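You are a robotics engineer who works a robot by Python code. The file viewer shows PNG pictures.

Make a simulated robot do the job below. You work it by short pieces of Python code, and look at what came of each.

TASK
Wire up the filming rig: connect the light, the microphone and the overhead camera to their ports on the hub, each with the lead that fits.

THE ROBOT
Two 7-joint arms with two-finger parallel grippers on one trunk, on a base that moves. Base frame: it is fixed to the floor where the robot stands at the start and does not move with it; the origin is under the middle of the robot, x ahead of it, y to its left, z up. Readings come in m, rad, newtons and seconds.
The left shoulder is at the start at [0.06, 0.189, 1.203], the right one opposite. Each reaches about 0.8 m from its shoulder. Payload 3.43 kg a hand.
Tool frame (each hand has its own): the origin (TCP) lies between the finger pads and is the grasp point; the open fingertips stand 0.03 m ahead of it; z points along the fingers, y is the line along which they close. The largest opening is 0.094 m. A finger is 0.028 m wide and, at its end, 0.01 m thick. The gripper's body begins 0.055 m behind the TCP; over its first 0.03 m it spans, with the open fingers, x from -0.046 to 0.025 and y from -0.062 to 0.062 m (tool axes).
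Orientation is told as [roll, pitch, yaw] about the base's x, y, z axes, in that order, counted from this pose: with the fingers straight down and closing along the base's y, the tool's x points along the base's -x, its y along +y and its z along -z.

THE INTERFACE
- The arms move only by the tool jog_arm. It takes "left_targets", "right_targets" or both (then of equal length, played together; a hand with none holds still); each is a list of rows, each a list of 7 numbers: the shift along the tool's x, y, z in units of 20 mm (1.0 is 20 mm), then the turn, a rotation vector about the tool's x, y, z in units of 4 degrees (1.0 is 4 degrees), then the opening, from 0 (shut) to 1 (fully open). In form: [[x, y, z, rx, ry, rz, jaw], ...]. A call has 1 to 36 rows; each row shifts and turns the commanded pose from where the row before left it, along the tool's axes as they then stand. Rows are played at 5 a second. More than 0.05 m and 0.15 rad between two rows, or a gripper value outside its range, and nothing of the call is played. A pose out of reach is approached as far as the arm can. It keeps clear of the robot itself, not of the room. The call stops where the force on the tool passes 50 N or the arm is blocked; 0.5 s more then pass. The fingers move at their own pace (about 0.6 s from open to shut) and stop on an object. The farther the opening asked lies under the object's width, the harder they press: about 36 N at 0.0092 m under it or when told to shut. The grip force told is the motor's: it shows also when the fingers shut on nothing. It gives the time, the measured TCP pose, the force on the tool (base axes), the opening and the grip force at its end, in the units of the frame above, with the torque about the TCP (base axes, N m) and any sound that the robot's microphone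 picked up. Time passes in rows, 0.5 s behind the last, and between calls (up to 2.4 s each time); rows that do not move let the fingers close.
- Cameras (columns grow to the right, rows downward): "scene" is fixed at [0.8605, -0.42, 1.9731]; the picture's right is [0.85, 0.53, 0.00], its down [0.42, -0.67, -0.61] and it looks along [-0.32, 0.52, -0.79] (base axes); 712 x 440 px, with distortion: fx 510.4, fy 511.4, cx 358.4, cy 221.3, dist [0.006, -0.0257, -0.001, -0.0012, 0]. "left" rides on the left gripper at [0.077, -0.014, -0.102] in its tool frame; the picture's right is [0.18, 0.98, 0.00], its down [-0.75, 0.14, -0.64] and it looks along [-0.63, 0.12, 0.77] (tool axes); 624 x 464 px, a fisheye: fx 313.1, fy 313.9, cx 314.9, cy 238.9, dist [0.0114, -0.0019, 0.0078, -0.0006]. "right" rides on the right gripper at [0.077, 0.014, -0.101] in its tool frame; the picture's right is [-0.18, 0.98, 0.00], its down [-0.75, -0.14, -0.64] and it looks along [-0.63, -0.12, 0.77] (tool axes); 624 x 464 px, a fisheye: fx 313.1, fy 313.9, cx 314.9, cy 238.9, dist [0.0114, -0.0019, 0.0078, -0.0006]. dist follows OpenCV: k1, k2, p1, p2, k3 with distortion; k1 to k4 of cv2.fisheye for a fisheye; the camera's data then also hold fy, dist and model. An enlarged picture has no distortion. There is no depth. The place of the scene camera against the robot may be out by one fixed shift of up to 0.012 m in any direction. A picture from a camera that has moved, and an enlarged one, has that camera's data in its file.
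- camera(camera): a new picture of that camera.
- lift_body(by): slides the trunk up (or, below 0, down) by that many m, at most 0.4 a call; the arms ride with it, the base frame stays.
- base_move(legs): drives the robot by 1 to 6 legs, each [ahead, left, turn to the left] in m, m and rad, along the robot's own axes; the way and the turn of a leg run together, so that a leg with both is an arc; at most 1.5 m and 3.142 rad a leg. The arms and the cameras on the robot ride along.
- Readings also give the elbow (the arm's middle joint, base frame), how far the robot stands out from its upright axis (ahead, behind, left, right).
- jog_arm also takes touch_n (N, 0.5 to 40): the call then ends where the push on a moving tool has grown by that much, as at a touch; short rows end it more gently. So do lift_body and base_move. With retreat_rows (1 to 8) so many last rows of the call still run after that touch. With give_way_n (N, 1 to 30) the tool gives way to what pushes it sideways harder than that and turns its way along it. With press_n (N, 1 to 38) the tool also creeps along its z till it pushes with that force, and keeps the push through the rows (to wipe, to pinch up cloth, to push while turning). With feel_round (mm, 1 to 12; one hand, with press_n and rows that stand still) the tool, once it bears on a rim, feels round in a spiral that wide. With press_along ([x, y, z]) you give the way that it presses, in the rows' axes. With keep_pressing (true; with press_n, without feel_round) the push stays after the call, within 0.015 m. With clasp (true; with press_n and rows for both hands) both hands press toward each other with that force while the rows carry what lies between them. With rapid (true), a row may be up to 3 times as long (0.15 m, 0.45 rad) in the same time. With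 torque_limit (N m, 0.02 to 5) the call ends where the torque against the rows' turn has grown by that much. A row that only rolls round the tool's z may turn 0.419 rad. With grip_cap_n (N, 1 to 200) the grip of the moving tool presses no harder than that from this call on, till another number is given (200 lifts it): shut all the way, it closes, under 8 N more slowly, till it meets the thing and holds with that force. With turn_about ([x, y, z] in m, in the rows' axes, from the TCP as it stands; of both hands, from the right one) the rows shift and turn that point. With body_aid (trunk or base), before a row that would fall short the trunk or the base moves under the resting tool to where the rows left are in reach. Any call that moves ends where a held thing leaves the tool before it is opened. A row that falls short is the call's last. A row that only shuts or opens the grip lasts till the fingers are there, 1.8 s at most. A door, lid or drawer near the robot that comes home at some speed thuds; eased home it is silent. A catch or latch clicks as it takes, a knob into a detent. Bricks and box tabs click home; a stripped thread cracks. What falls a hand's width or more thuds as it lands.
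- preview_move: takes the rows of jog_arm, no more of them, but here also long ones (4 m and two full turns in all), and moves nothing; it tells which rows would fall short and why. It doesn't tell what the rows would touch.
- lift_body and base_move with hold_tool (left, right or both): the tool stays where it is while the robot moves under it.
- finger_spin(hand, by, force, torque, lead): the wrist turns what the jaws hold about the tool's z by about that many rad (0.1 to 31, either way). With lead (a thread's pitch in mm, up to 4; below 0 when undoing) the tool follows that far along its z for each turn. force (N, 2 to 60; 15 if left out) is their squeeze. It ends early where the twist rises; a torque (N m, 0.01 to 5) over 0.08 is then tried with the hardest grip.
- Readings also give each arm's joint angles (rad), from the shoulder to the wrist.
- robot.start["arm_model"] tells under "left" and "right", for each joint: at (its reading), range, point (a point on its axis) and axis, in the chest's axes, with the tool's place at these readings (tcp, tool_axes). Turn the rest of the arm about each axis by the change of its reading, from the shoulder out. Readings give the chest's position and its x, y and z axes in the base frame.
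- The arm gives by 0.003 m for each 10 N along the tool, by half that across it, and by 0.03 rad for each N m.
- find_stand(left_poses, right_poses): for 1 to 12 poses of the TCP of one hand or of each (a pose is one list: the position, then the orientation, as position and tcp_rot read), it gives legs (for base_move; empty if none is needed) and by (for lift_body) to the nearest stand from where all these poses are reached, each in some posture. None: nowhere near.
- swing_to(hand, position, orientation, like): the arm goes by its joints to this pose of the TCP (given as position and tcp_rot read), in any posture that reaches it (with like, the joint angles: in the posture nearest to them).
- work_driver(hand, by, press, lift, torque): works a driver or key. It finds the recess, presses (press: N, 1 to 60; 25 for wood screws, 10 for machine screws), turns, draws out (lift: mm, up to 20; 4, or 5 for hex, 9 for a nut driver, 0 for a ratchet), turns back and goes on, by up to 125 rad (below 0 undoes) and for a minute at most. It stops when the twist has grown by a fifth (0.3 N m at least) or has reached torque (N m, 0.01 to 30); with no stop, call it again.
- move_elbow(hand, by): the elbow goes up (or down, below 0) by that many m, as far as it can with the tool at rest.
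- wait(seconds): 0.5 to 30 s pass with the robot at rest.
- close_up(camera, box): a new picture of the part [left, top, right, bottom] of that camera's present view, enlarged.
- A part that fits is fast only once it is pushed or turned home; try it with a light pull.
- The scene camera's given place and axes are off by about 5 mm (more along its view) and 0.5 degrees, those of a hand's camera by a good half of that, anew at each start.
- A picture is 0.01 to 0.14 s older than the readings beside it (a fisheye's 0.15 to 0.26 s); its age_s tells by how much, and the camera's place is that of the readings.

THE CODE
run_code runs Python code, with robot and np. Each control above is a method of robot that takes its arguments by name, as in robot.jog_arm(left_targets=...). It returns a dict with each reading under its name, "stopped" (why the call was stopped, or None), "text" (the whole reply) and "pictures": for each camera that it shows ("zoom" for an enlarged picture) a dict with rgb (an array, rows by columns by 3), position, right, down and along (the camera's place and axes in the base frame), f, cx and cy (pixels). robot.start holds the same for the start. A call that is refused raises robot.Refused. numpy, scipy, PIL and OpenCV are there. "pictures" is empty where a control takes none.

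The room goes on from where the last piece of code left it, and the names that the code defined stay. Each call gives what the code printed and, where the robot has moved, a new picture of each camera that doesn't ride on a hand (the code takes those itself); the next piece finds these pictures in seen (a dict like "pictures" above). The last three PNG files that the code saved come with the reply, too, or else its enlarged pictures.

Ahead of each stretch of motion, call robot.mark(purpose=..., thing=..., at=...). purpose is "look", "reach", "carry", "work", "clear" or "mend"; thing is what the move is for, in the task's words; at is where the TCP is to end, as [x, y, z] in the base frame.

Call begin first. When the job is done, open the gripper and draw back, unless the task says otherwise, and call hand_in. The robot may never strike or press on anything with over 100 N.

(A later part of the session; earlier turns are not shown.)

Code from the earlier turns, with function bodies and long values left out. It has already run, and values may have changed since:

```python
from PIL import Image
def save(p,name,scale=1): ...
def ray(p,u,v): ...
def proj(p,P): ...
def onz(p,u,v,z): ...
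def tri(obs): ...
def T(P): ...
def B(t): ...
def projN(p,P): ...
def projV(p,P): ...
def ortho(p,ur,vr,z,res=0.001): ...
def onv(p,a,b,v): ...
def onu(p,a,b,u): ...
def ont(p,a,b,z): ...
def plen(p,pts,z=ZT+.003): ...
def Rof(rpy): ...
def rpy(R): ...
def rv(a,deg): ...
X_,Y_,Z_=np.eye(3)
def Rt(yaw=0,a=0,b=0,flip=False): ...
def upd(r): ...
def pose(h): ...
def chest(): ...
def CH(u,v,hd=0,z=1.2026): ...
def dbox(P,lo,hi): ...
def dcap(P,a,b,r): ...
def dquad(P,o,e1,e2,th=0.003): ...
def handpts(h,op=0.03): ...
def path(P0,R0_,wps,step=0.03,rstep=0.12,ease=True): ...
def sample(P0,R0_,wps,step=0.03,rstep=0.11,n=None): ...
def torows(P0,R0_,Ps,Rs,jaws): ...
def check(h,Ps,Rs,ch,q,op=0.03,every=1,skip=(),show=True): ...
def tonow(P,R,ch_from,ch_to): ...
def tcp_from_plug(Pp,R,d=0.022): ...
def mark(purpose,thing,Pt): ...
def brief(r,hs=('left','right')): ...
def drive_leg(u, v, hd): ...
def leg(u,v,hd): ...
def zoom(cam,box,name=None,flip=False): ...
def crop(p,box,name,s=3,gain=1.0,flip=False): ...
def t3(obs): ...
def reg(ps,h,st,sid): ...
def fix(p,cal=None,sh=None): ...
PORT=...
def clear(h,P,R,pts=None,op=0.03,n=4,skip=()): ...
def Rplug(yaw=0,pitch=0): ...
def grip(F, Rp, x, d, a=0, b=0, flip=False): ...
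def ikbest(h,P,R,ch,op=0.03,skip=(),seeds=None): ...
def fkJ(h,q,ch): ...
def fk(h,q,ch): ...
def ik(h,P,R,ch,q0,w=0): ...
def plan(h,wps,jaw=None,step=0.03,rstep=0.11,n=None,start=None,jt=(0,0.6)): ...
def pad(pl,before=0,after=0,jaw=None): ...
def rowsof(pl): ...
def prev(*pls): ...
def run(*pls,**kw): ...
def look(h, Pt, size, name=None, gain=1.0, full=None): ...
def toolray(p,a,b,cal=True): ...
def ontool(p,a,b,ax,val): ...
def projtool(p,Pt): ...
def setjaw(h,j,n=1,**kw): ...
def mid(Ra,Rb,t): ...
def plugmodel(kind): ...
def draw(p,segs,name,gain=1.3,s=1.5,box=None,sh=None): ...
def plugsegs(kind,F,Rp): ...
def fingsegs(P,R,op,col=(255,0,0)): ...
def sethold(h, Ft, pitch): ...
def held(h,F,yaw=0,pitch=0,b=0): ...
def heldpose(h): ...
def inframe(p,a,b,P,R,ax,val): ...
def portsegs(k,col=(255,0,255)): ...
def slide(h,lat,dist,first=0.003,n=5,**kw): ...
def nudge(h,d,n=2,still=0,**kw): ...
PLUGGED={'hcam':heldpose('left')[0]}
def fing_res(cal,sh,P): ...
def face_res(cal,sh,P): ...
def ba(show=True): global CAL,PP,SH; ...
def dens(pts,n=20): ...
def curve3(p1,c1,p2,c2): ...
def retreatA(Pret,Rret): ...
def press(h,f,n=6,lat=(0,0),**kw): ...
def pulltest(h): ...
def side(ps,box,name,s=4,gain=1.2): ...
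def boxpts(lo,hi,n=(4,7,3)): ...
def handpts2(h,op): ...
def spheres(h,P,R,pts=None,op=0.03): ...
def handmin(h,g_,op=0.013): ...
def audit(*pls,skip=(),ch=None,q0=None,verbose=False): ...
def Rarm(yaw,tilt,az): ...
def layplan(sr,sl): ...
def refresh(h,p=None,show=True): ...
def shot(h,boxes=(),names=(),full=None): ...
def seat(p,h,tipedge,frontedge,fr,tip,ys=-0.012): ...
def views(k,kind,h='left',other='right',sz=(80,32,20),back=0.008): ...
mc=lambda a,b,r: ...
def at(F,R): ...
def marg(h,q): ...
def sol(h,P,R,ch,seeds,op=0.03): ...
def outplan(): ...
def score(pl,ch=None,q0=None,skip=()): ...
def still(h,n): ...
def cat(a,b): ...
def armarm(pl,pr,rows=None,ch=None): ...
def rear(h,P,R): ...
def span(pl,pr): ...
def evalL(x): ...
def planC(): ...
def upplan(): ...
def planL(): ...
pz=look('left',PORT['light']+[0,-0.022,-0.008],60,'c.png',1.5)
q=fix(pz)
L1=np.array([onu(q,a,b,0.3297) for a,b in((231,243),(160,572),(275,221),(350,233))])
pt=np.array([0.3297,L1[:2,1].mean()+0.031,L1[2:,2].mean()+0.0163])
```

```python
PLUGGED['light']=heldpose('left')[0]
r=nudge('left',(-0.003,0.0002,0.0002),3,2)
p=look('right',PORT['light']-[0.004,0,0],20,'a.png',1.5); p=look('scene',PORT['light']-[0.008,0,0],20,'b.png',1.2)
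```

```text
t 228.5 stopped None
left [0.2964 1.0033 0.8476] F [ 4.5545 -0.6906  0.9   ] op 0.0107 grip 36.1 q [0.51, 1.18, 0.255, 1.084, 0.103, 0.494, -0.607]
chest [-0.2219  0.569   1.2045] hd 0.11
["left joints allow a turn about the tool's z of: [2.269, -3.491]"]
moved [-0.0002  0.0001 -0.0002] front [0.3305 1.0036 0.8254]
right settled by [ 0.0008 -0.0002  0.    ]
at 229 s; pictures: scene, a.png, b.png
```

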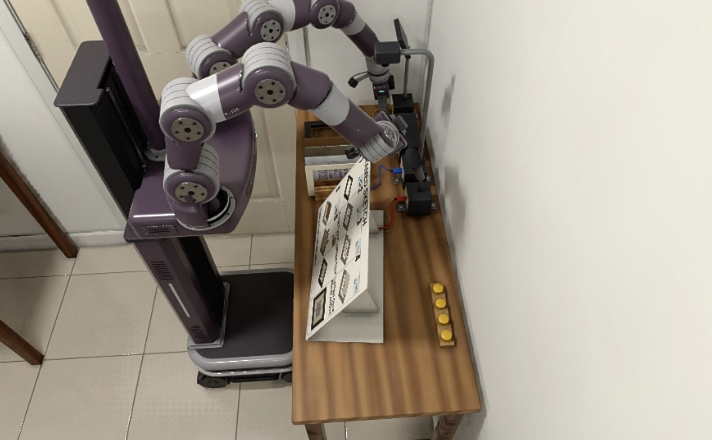

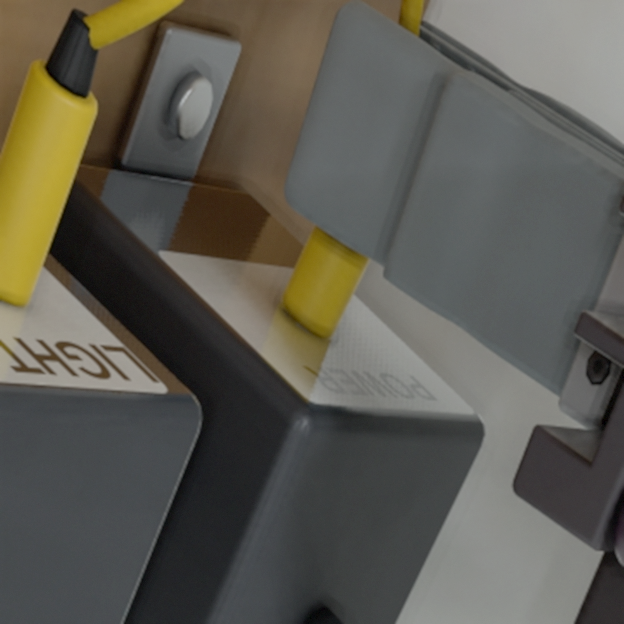

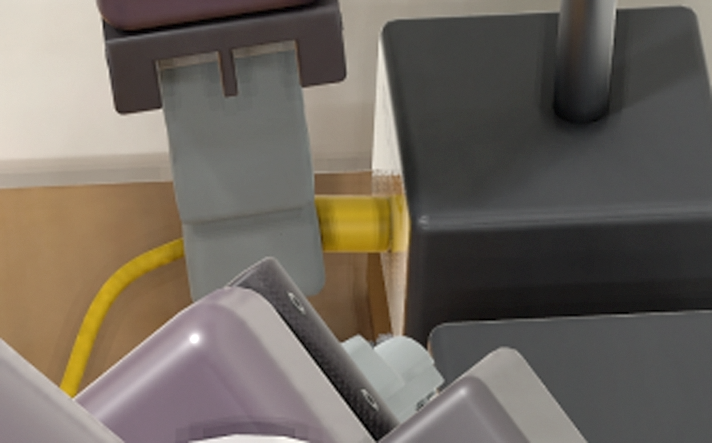

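```python
def finplan():
    P,R=pose('left'); P1=P-[0.0005,0,0]; R1=rv(Y_,-5)@R
    pl=plan('left',[(P1+[-0.012,0,0.04],R1),((0.24,0.965,0.965),Rt(-4,15,0)),((0.16,0.885,1.06),Rt(-12,18,4))],start=(P1,R),step=0.03,rstep=0.11); pl['P0']=P
    pl['Ps']=np.r_[[P,P],pl['Ps']]; pl['Rs']=np.r_[[R,R],pl['Rs']]; n=len(pl['Ps']); pl['J']=np.r_[[0.28]*5,np.linspace(0.28,1.0,n-5)]
    Pr,Rr=pose('right'); pr=plan('right',[((0.21,0.49,1.165),mid(Rr,Rt(10,35,-15),0.55)),((0.13,0.38,1.17),Rt(10,35,-15))],jaw=1.0,n=n-2,jt=(0.2,1.0)); return pl,pad(pr,before=2)
pl,pr=finplan(); audit(pl,pr); audit(pl,verbose=True); audit(pr,verbose=True); prev(pl,pr)
```

```text
left rows 14 ikerr 0.0001 dq 0.11 j6 0.33..0.50 end q [ 0.52  0.08  0.56  1.95  0.66  0.43 -1.31] [(0.003, 'plugs', 'fing', 0), (0.015, 'boxes', 'fing', 0), (0.028, 'light', 'motor', 0), (0.036, 'table', 'fing', 0), (0.041, 'lwall', 'body', 0)]
right rows 14 ikerr 0.0001 dq 0.11 j6 0.54..0.87 end q [ 0.33 -0.28  0.3   2.41  1.15  0.54 -1.39] [(0.071, 'board', 'cam', 0), (0.072, 'mic', 'fing', 0), (0.106, 'camhead', 'fing', 0), (0.109, 'supp', 'cam', 0), (0.123, 'campost', 'fing', 0)]
arm-arm (np.float64(0.25), 'upper', 'upper', 13)
0 [0.296 1.003 0.848] [ 0.51  1.19  0.25  1.08  0.1   0.5  -0.6 ] 0.000 [(0.003, 'plugs', 'fing'), (0.015, 'boxes', 'fing')]
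1 [0.296 1.003 0.848] [ 0.51  1.19  0.25  1.08  0.1   0.5  -0.6 ] 0.000 [(0.003, 'plugs', 'fing'), (0.015, 'boxes', 'fing')]
2 [0.293 1.003 0.86 ] [ 0.51  1.13  0.28  1.13  0.13  0.46 -0.64] 0.000 [(0.005, 'plugs', 'fing'), (0.018, 'boxes', 'fing')]
3 [0.286 1.003 0.882] [ 0.53  1.02  0.32  1.23  0.23  0.39 -0.74] 0.000 [(0.02, 'plugs', 'fing'), (0.024, 'boxes', 'fing')]
4 [0.276 1.    0.905] [ 0.54  0.91  0.36  1.31  0.3   0.37 -0.84] 0.000 [(0.042, 'boxes', 'fing'), (0.043, 'lwall', 'body')]
5 [0.264 0.99  0.927] [ 0.55  0.8   0.39  1.4   0.36  0.36 -0.91] 0.000 [(0.052, 'lwall', 'body'), (0.061, 'light', 'wrist')]
6 [0.251 0.976 0.948] [ 0.54  0.69  0.43  1.49  0.42  0.34 -0.98] 0.000 [(0.065, 'lwall', 'body'), (0.066, 'light', 'wrist')]
7 [0.238 0.963 0.968] [ 0.54  0.59  0.47  1.57  0.48  0.33 -1.06] 0.000 [(0.075, 'light', 'wrist'), (0.077, 'lwall', 'body')]
8 [0.224 0.95  0.987] [ 0.54  0.49  0.49  1.64  0.53  0.35 -1.13] 0.000 [(0.082, 'light', 'motor'), (0.087, 'lwall', 'body')]
9 [0.21  0.936 1.006] [ 0.54  0.39  0.52  1.71  0.57  0.36 -1.18] 0.000 [(0.09, 'light', 'motor'), (0.099, 'lwall', 'body')]
10 [0.196 0.922 1.023] [ 0.54  0.3   0.54  1.78  0.61  0.38 -1.23] 0.000 [(0.099, 'light', 'motor'), (0.111, 'lwall', 'body')]
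11 [0.18  0.906 1.04 ] [ 0.53  0.2   0.55  1.86  0.63  0.4  -1.27] 0.000 [(0.112, 'light', 'motor'), (0.122, 'lwall', 'body')]
12 [0.167 0.893 1.053] [ 0.53  0.13  0.56  1.92  0.65  0.42 -1.3 ] 0.000 [(0.126, 'light', 'motor'), (0.126, 'rack', 'fing')]
13 [0.16  0.885 1.06 ] [ 0.52  0.08  0.56  1.95  0.66  0.43 -1.31] 0.000 [(0.129, 'rack', 'fing'), (0.132, 'lwall', 'body')]
left rows 14 ikerr 0.0001 dq 0.11 j6 0.33..0.50 end q [ 0.52  0.08  0.56  1.95  0.66  0.43 -1.31] [(0.003, 'plugs', 'fing', 0), (0.015, 'boxes', 'fing', 0), (0.028, 'light', 'motor', 0), (0.036, 'table', 'fing', 0), (0.041, 'lwall', 'body', 0)]
0 [0.277 0.581 1.115] [-0.1   0.23  0.77  1.47  1.52  0.87 -1.59] 0.000 [(0.071, 'board', 'cam'), (0.072, 'mic', 'fing')]
1 [0.277 0.581 1.115] [-0.1   0.23  0.77  1.47  1.52  0.87 -1.59] 0.000 [(0.071, 'board', 'cam'), (0.072, 'mic', 'fing')]
2 [0.271 0.574 1.122] [-0.09  0.18  0.77  1.52  1.51  0.85 -1.58] 0.000 [(0.071, 'board', 'fing'), (0.082, 'mic', 'fing')]
3 [0.26  0.559 1.133] [-0.07  0.09  0.77  1.6   1.49  0.8  -1.55] 0.000 [(0.071, 'board', 'fing'), (0.1, 'mic', 'fing')]
4 [0.247 0.541 1.145] [-0.05 -0.    0.76  1.69  1.45  0.75 -1.5 ] 0.000 [(0.073, 'board', 'fing'), (0.122, 'camhead', 'fing')]
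5 [0.234 0.523 1.156] [-0.03 -0.09  0.73  1.77  1.4   0.7  -1.45] 0.000 [(0.076, 'board', 'fing'), (0.129, 'supp', 'fing')]
6 [0.22  0.504 1.162] [-0.   -0.16  0.71  1.85  1.36  0.66 -1.4 ] 0.000 [(0.077, 'board', 'fing'), (0.13, 'supp', 'fing')]
7 [0.207 0.485 1.165] [ 0.03 -0.22  0.69  1.93  1.31  0.62 -1.36] 0.000 [(0.077, 'board', 'fing'), (0.133, 'supp', 'fing')]
8 [0.193 0.466 1.167] [ 0.07 -0.28  0.68  2.    1.27  0.6  -1.34] 0.000 [(0.077, 'board', 'fing'), (0.14, 'supp', 'fing')]
9 [0.178 0.447 1.168] [ 0.12 -0.28  0.59  2.1   1.25  0.57 -1.35] 0.000 [(0.078, 'board', 'fing'), (0.151, 'supp', 'fing')]
10 [0.164 0.427 1.169] [ 0.17 -0.28  0.49  2.21  1.23  0.56 -1.36] 0.000 [(0.081, 'board', 'fing'), (0.157, 'supp', 'fing')]
11 [0.149 0.407 1.17 ] [ 0.24 -0.28  0.41  2.3   1.19  0.54 -1.38] 0.000 [(0.086, 'board', 'fing'), (0.162, 'supp', 'fing')]
12 [0.137 0.389 1.17 ] [ 0.3  -0.28  0.34  2.38  1.16  0.54 -1.39] 0.000 [(0.091, 'board', 'fing'), (0.149, 'supp', 'fing')]
13 [0.13 0.38 1.17] [ 0.33 -0.28  0.3   2.41  1.15  0.54 -1.39] 0.000 [(0.094, 'board', 'fing'), (0.143, 'supp', 'fing')]
right rows 14 ikerr 0.0001 dq 0.11 j6 0.54..0.87 end q [ 0.33 -0.28  0.3   2.41  1.15  0.54 -1.39] [(0.071, 'board', 'cam', 0), (0.072, 'mic', 'fing', 0), (0.106, 'camhead', 'fing', 0), (0.109, 'supp', 'cam', 0), (0.123, 'campost', 'fing', 0)]
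preview: every row is in reach
at 229 s; pictures: scene
```

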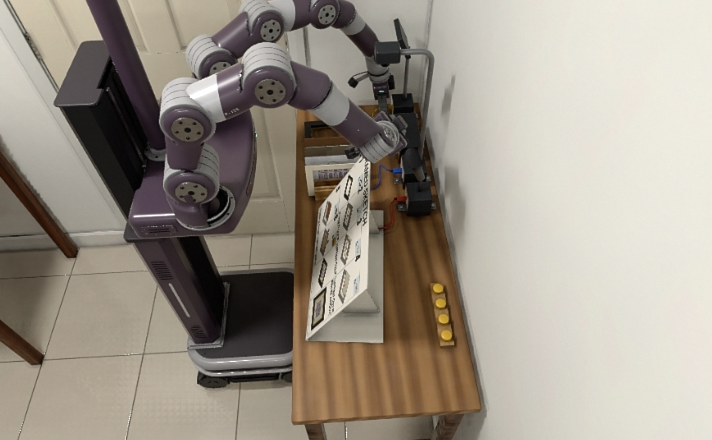

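```python
n=len(pl['Ps']); Pr,Rr=pose('right')
pr=pad(plan('right',[((0.23,0.5,1.16),mid(Rr,Rt(10,35,-20),0.55)),((0.18,0.41,1.175),Rt(10,35,-20))],jaw=1.0,n=n-2,jt=(0.2,1.0)),before=2)
audit(pl,pr)
if prev(pl,pr):
    mark('clear','light lead, second plug',pl['Ps'][-1]); r=run(pl,pr)
    look('left',(0.30,0.83,0.82),330,'a.png',1.5); look('scene',(0.29,0.79,0.82),130,'b.png',1.2); shot('left',full='c.png')
```

```text
left rows 14 ikerr 0.0001 dq 0.11 j6 0.33..0.50 end q [ 0.52  0.08  0.56  1.95  0.66  0.43 -1.31] [(0.003, 'plugs', 'fing', 0), (0.015, 'boxes', 'fing', 0), (0.028, 'light', 'motor', 0), (0.036, 'table', 'fing', 0), (0.041, 'lwall', 'body', 0)]
right rows 14 ikerr 0.0001 dq 0.07 j6 0.55..0.87 end q [ 0.2  -0.28  0.53  2.12  1.12  0.55 -1.19] [(0.071, 'board', 'cam', 0), (0.072, 'mic', 'fing', 0), (0.106, 'camhead', 'fing', 0), (0.109, 'supp', 'cam', 0), (0.123, 'campost', 'fing', 0)]
arm-arm (np.float64(0.256), 'upper', 'upper', 13)
preview: every row is in reach
t 232.8 stopped None
left [0.1575 0.8845 1.0604] F [ 0.4513 -0.5712  0.8   ] op 0.0937 grip 0.0 q [0.525, 0.052, 0.625, 1.918, 0.644, 0.435, -1.299]
right [0.1784 0.4094 1.1759] F [ 0.5097 -0.4901 -0.1   ] op 0.094 grip 0.0 q [0.194, -0.302, 0.567, 2.107, 1.126, 0.548, -1.189]
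chest [-0.2242  0.5673  1.2082] hd 0.13
["left joints allow a turn about the tool's z of: [1.92, -4.363]", "right joints allow a turn about the tool's z of: [4.363, -1.745]"]
 err [-0.0025 -0.0005  0.0004] [ 0.2   0.33 -0.02]
 err [-0.0016 -0.0006  0.0009] [ 0.14 -0.05  0.3 ]
left settled by [-0.0007 -0.0017  0.0002]
at 233 s; pictures: scene, a.png, b.png, c.png
```

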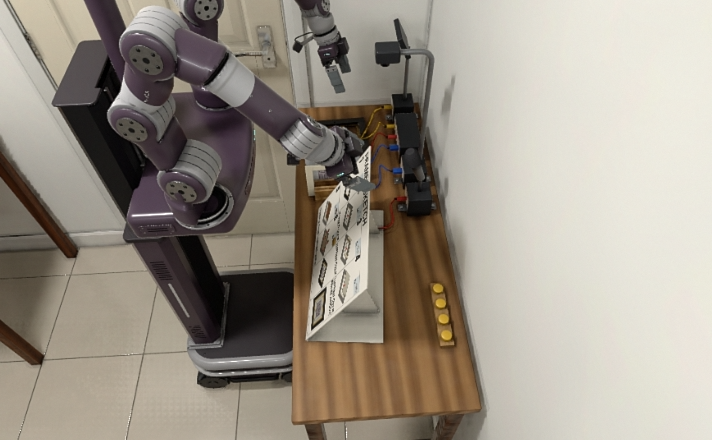

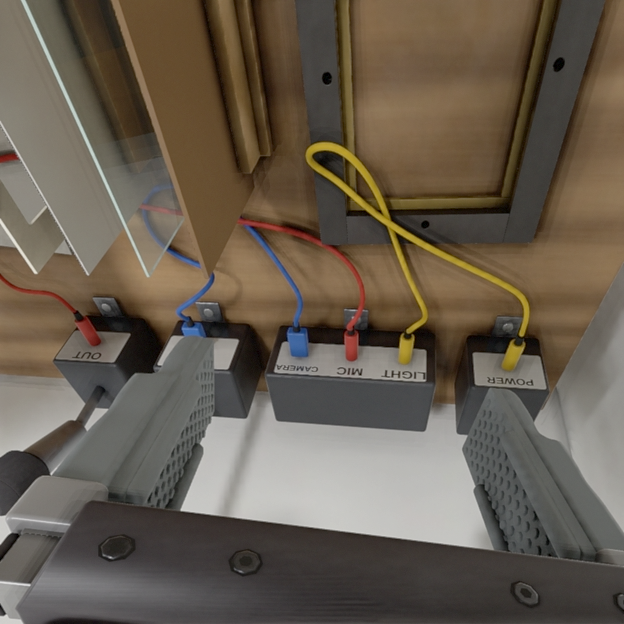

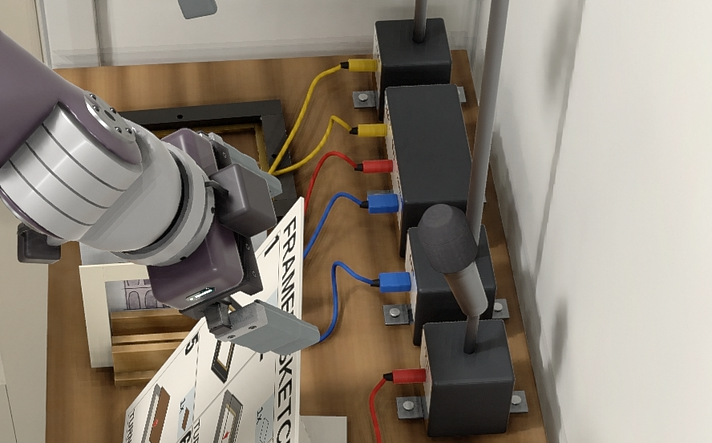

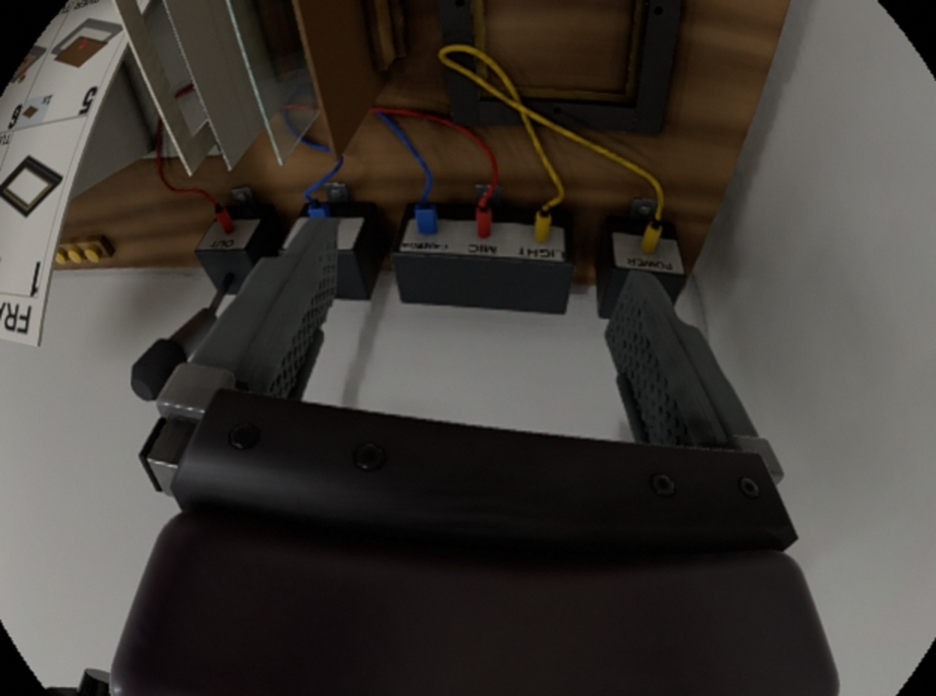

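```python
ims=[np.asarray(look('scene',PORT[k]-[0.012,0,0],22)['rgb']) for k in('light','hlight','hmic','hcam','cam','mic')]
Image.fromarray(np.vstack([np.hstack(ims[:2]),np.hstack(ims[2:4]),np.hstack(ims[4:])]).astype(np.uint8)).resize((1100,1026)).save('a.png')
s0=np.asarray(robot.start['pictures']['scene']['rgb']); s1=np.asarray(robot.camera(camera='scene')['pictures']['scene']['rgb'])
Image.fromarray(np.hstack([s0[:,270:500],s1[:,270:500]]).astype(np.uint8)).resize((1150,1100),Image.BICUBIC).save('b.png')
```

```text
at 233 s; pictures: a.png, b.png
```

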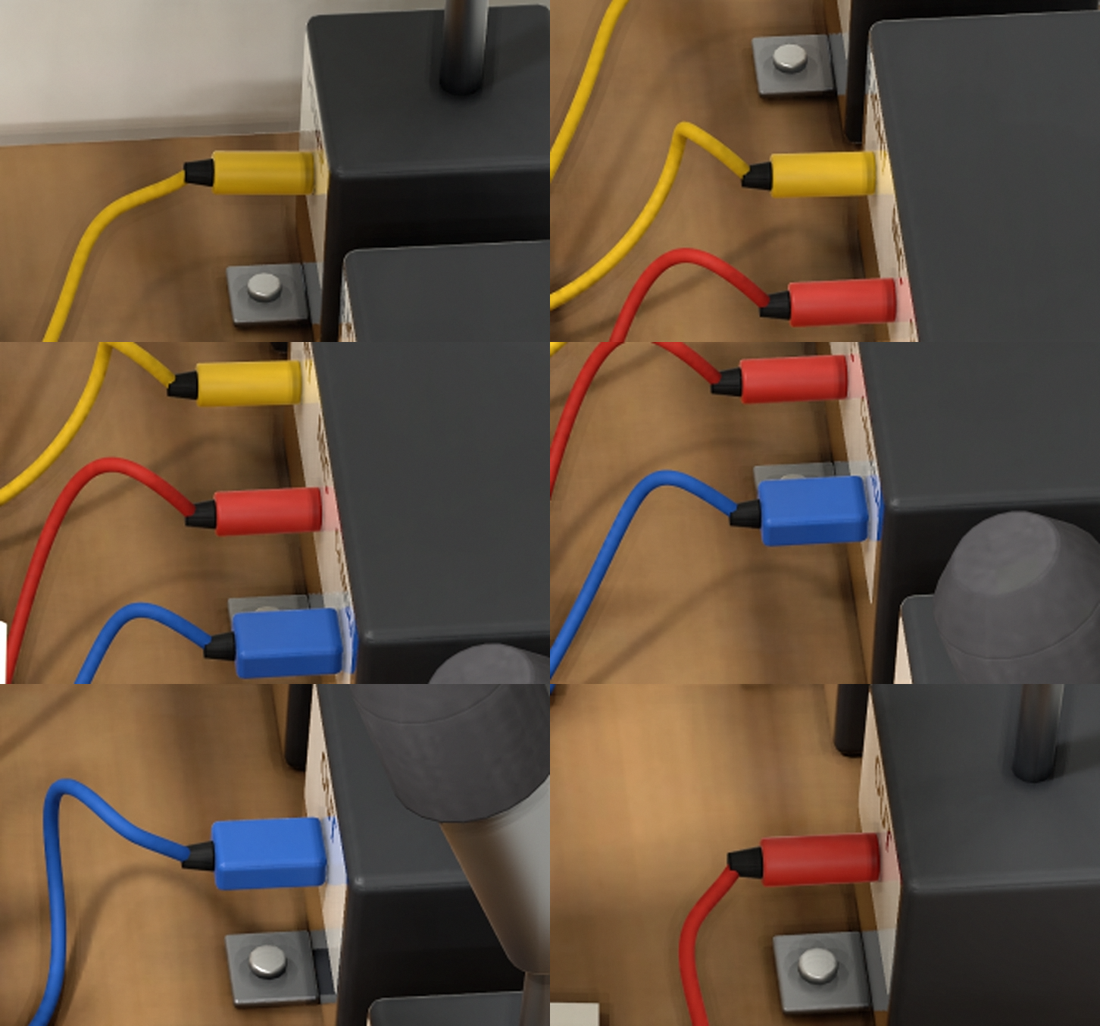

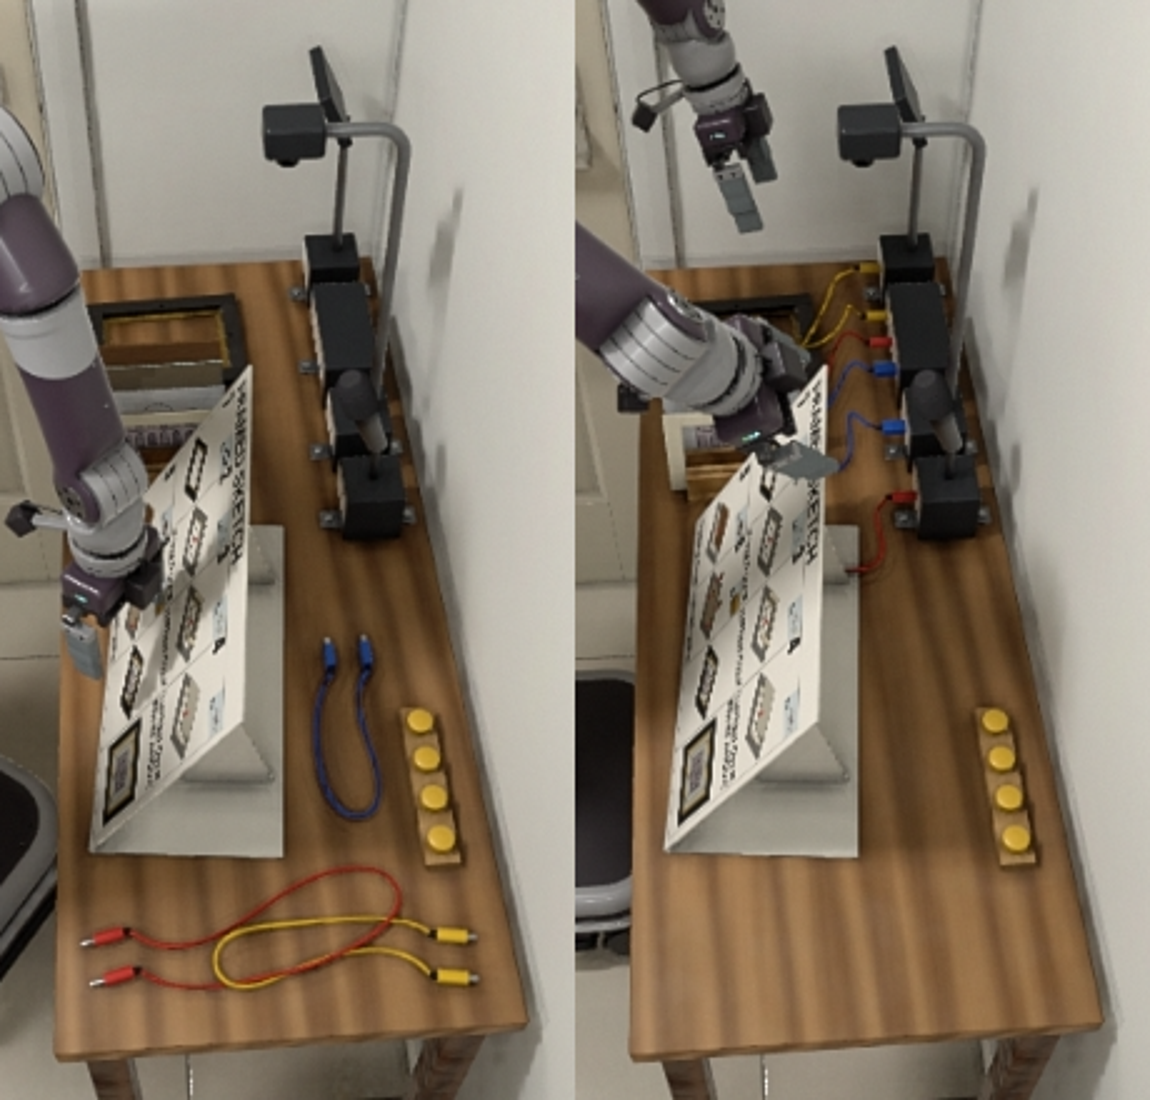

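Request:
hand_in()

```text
Handed in.
```

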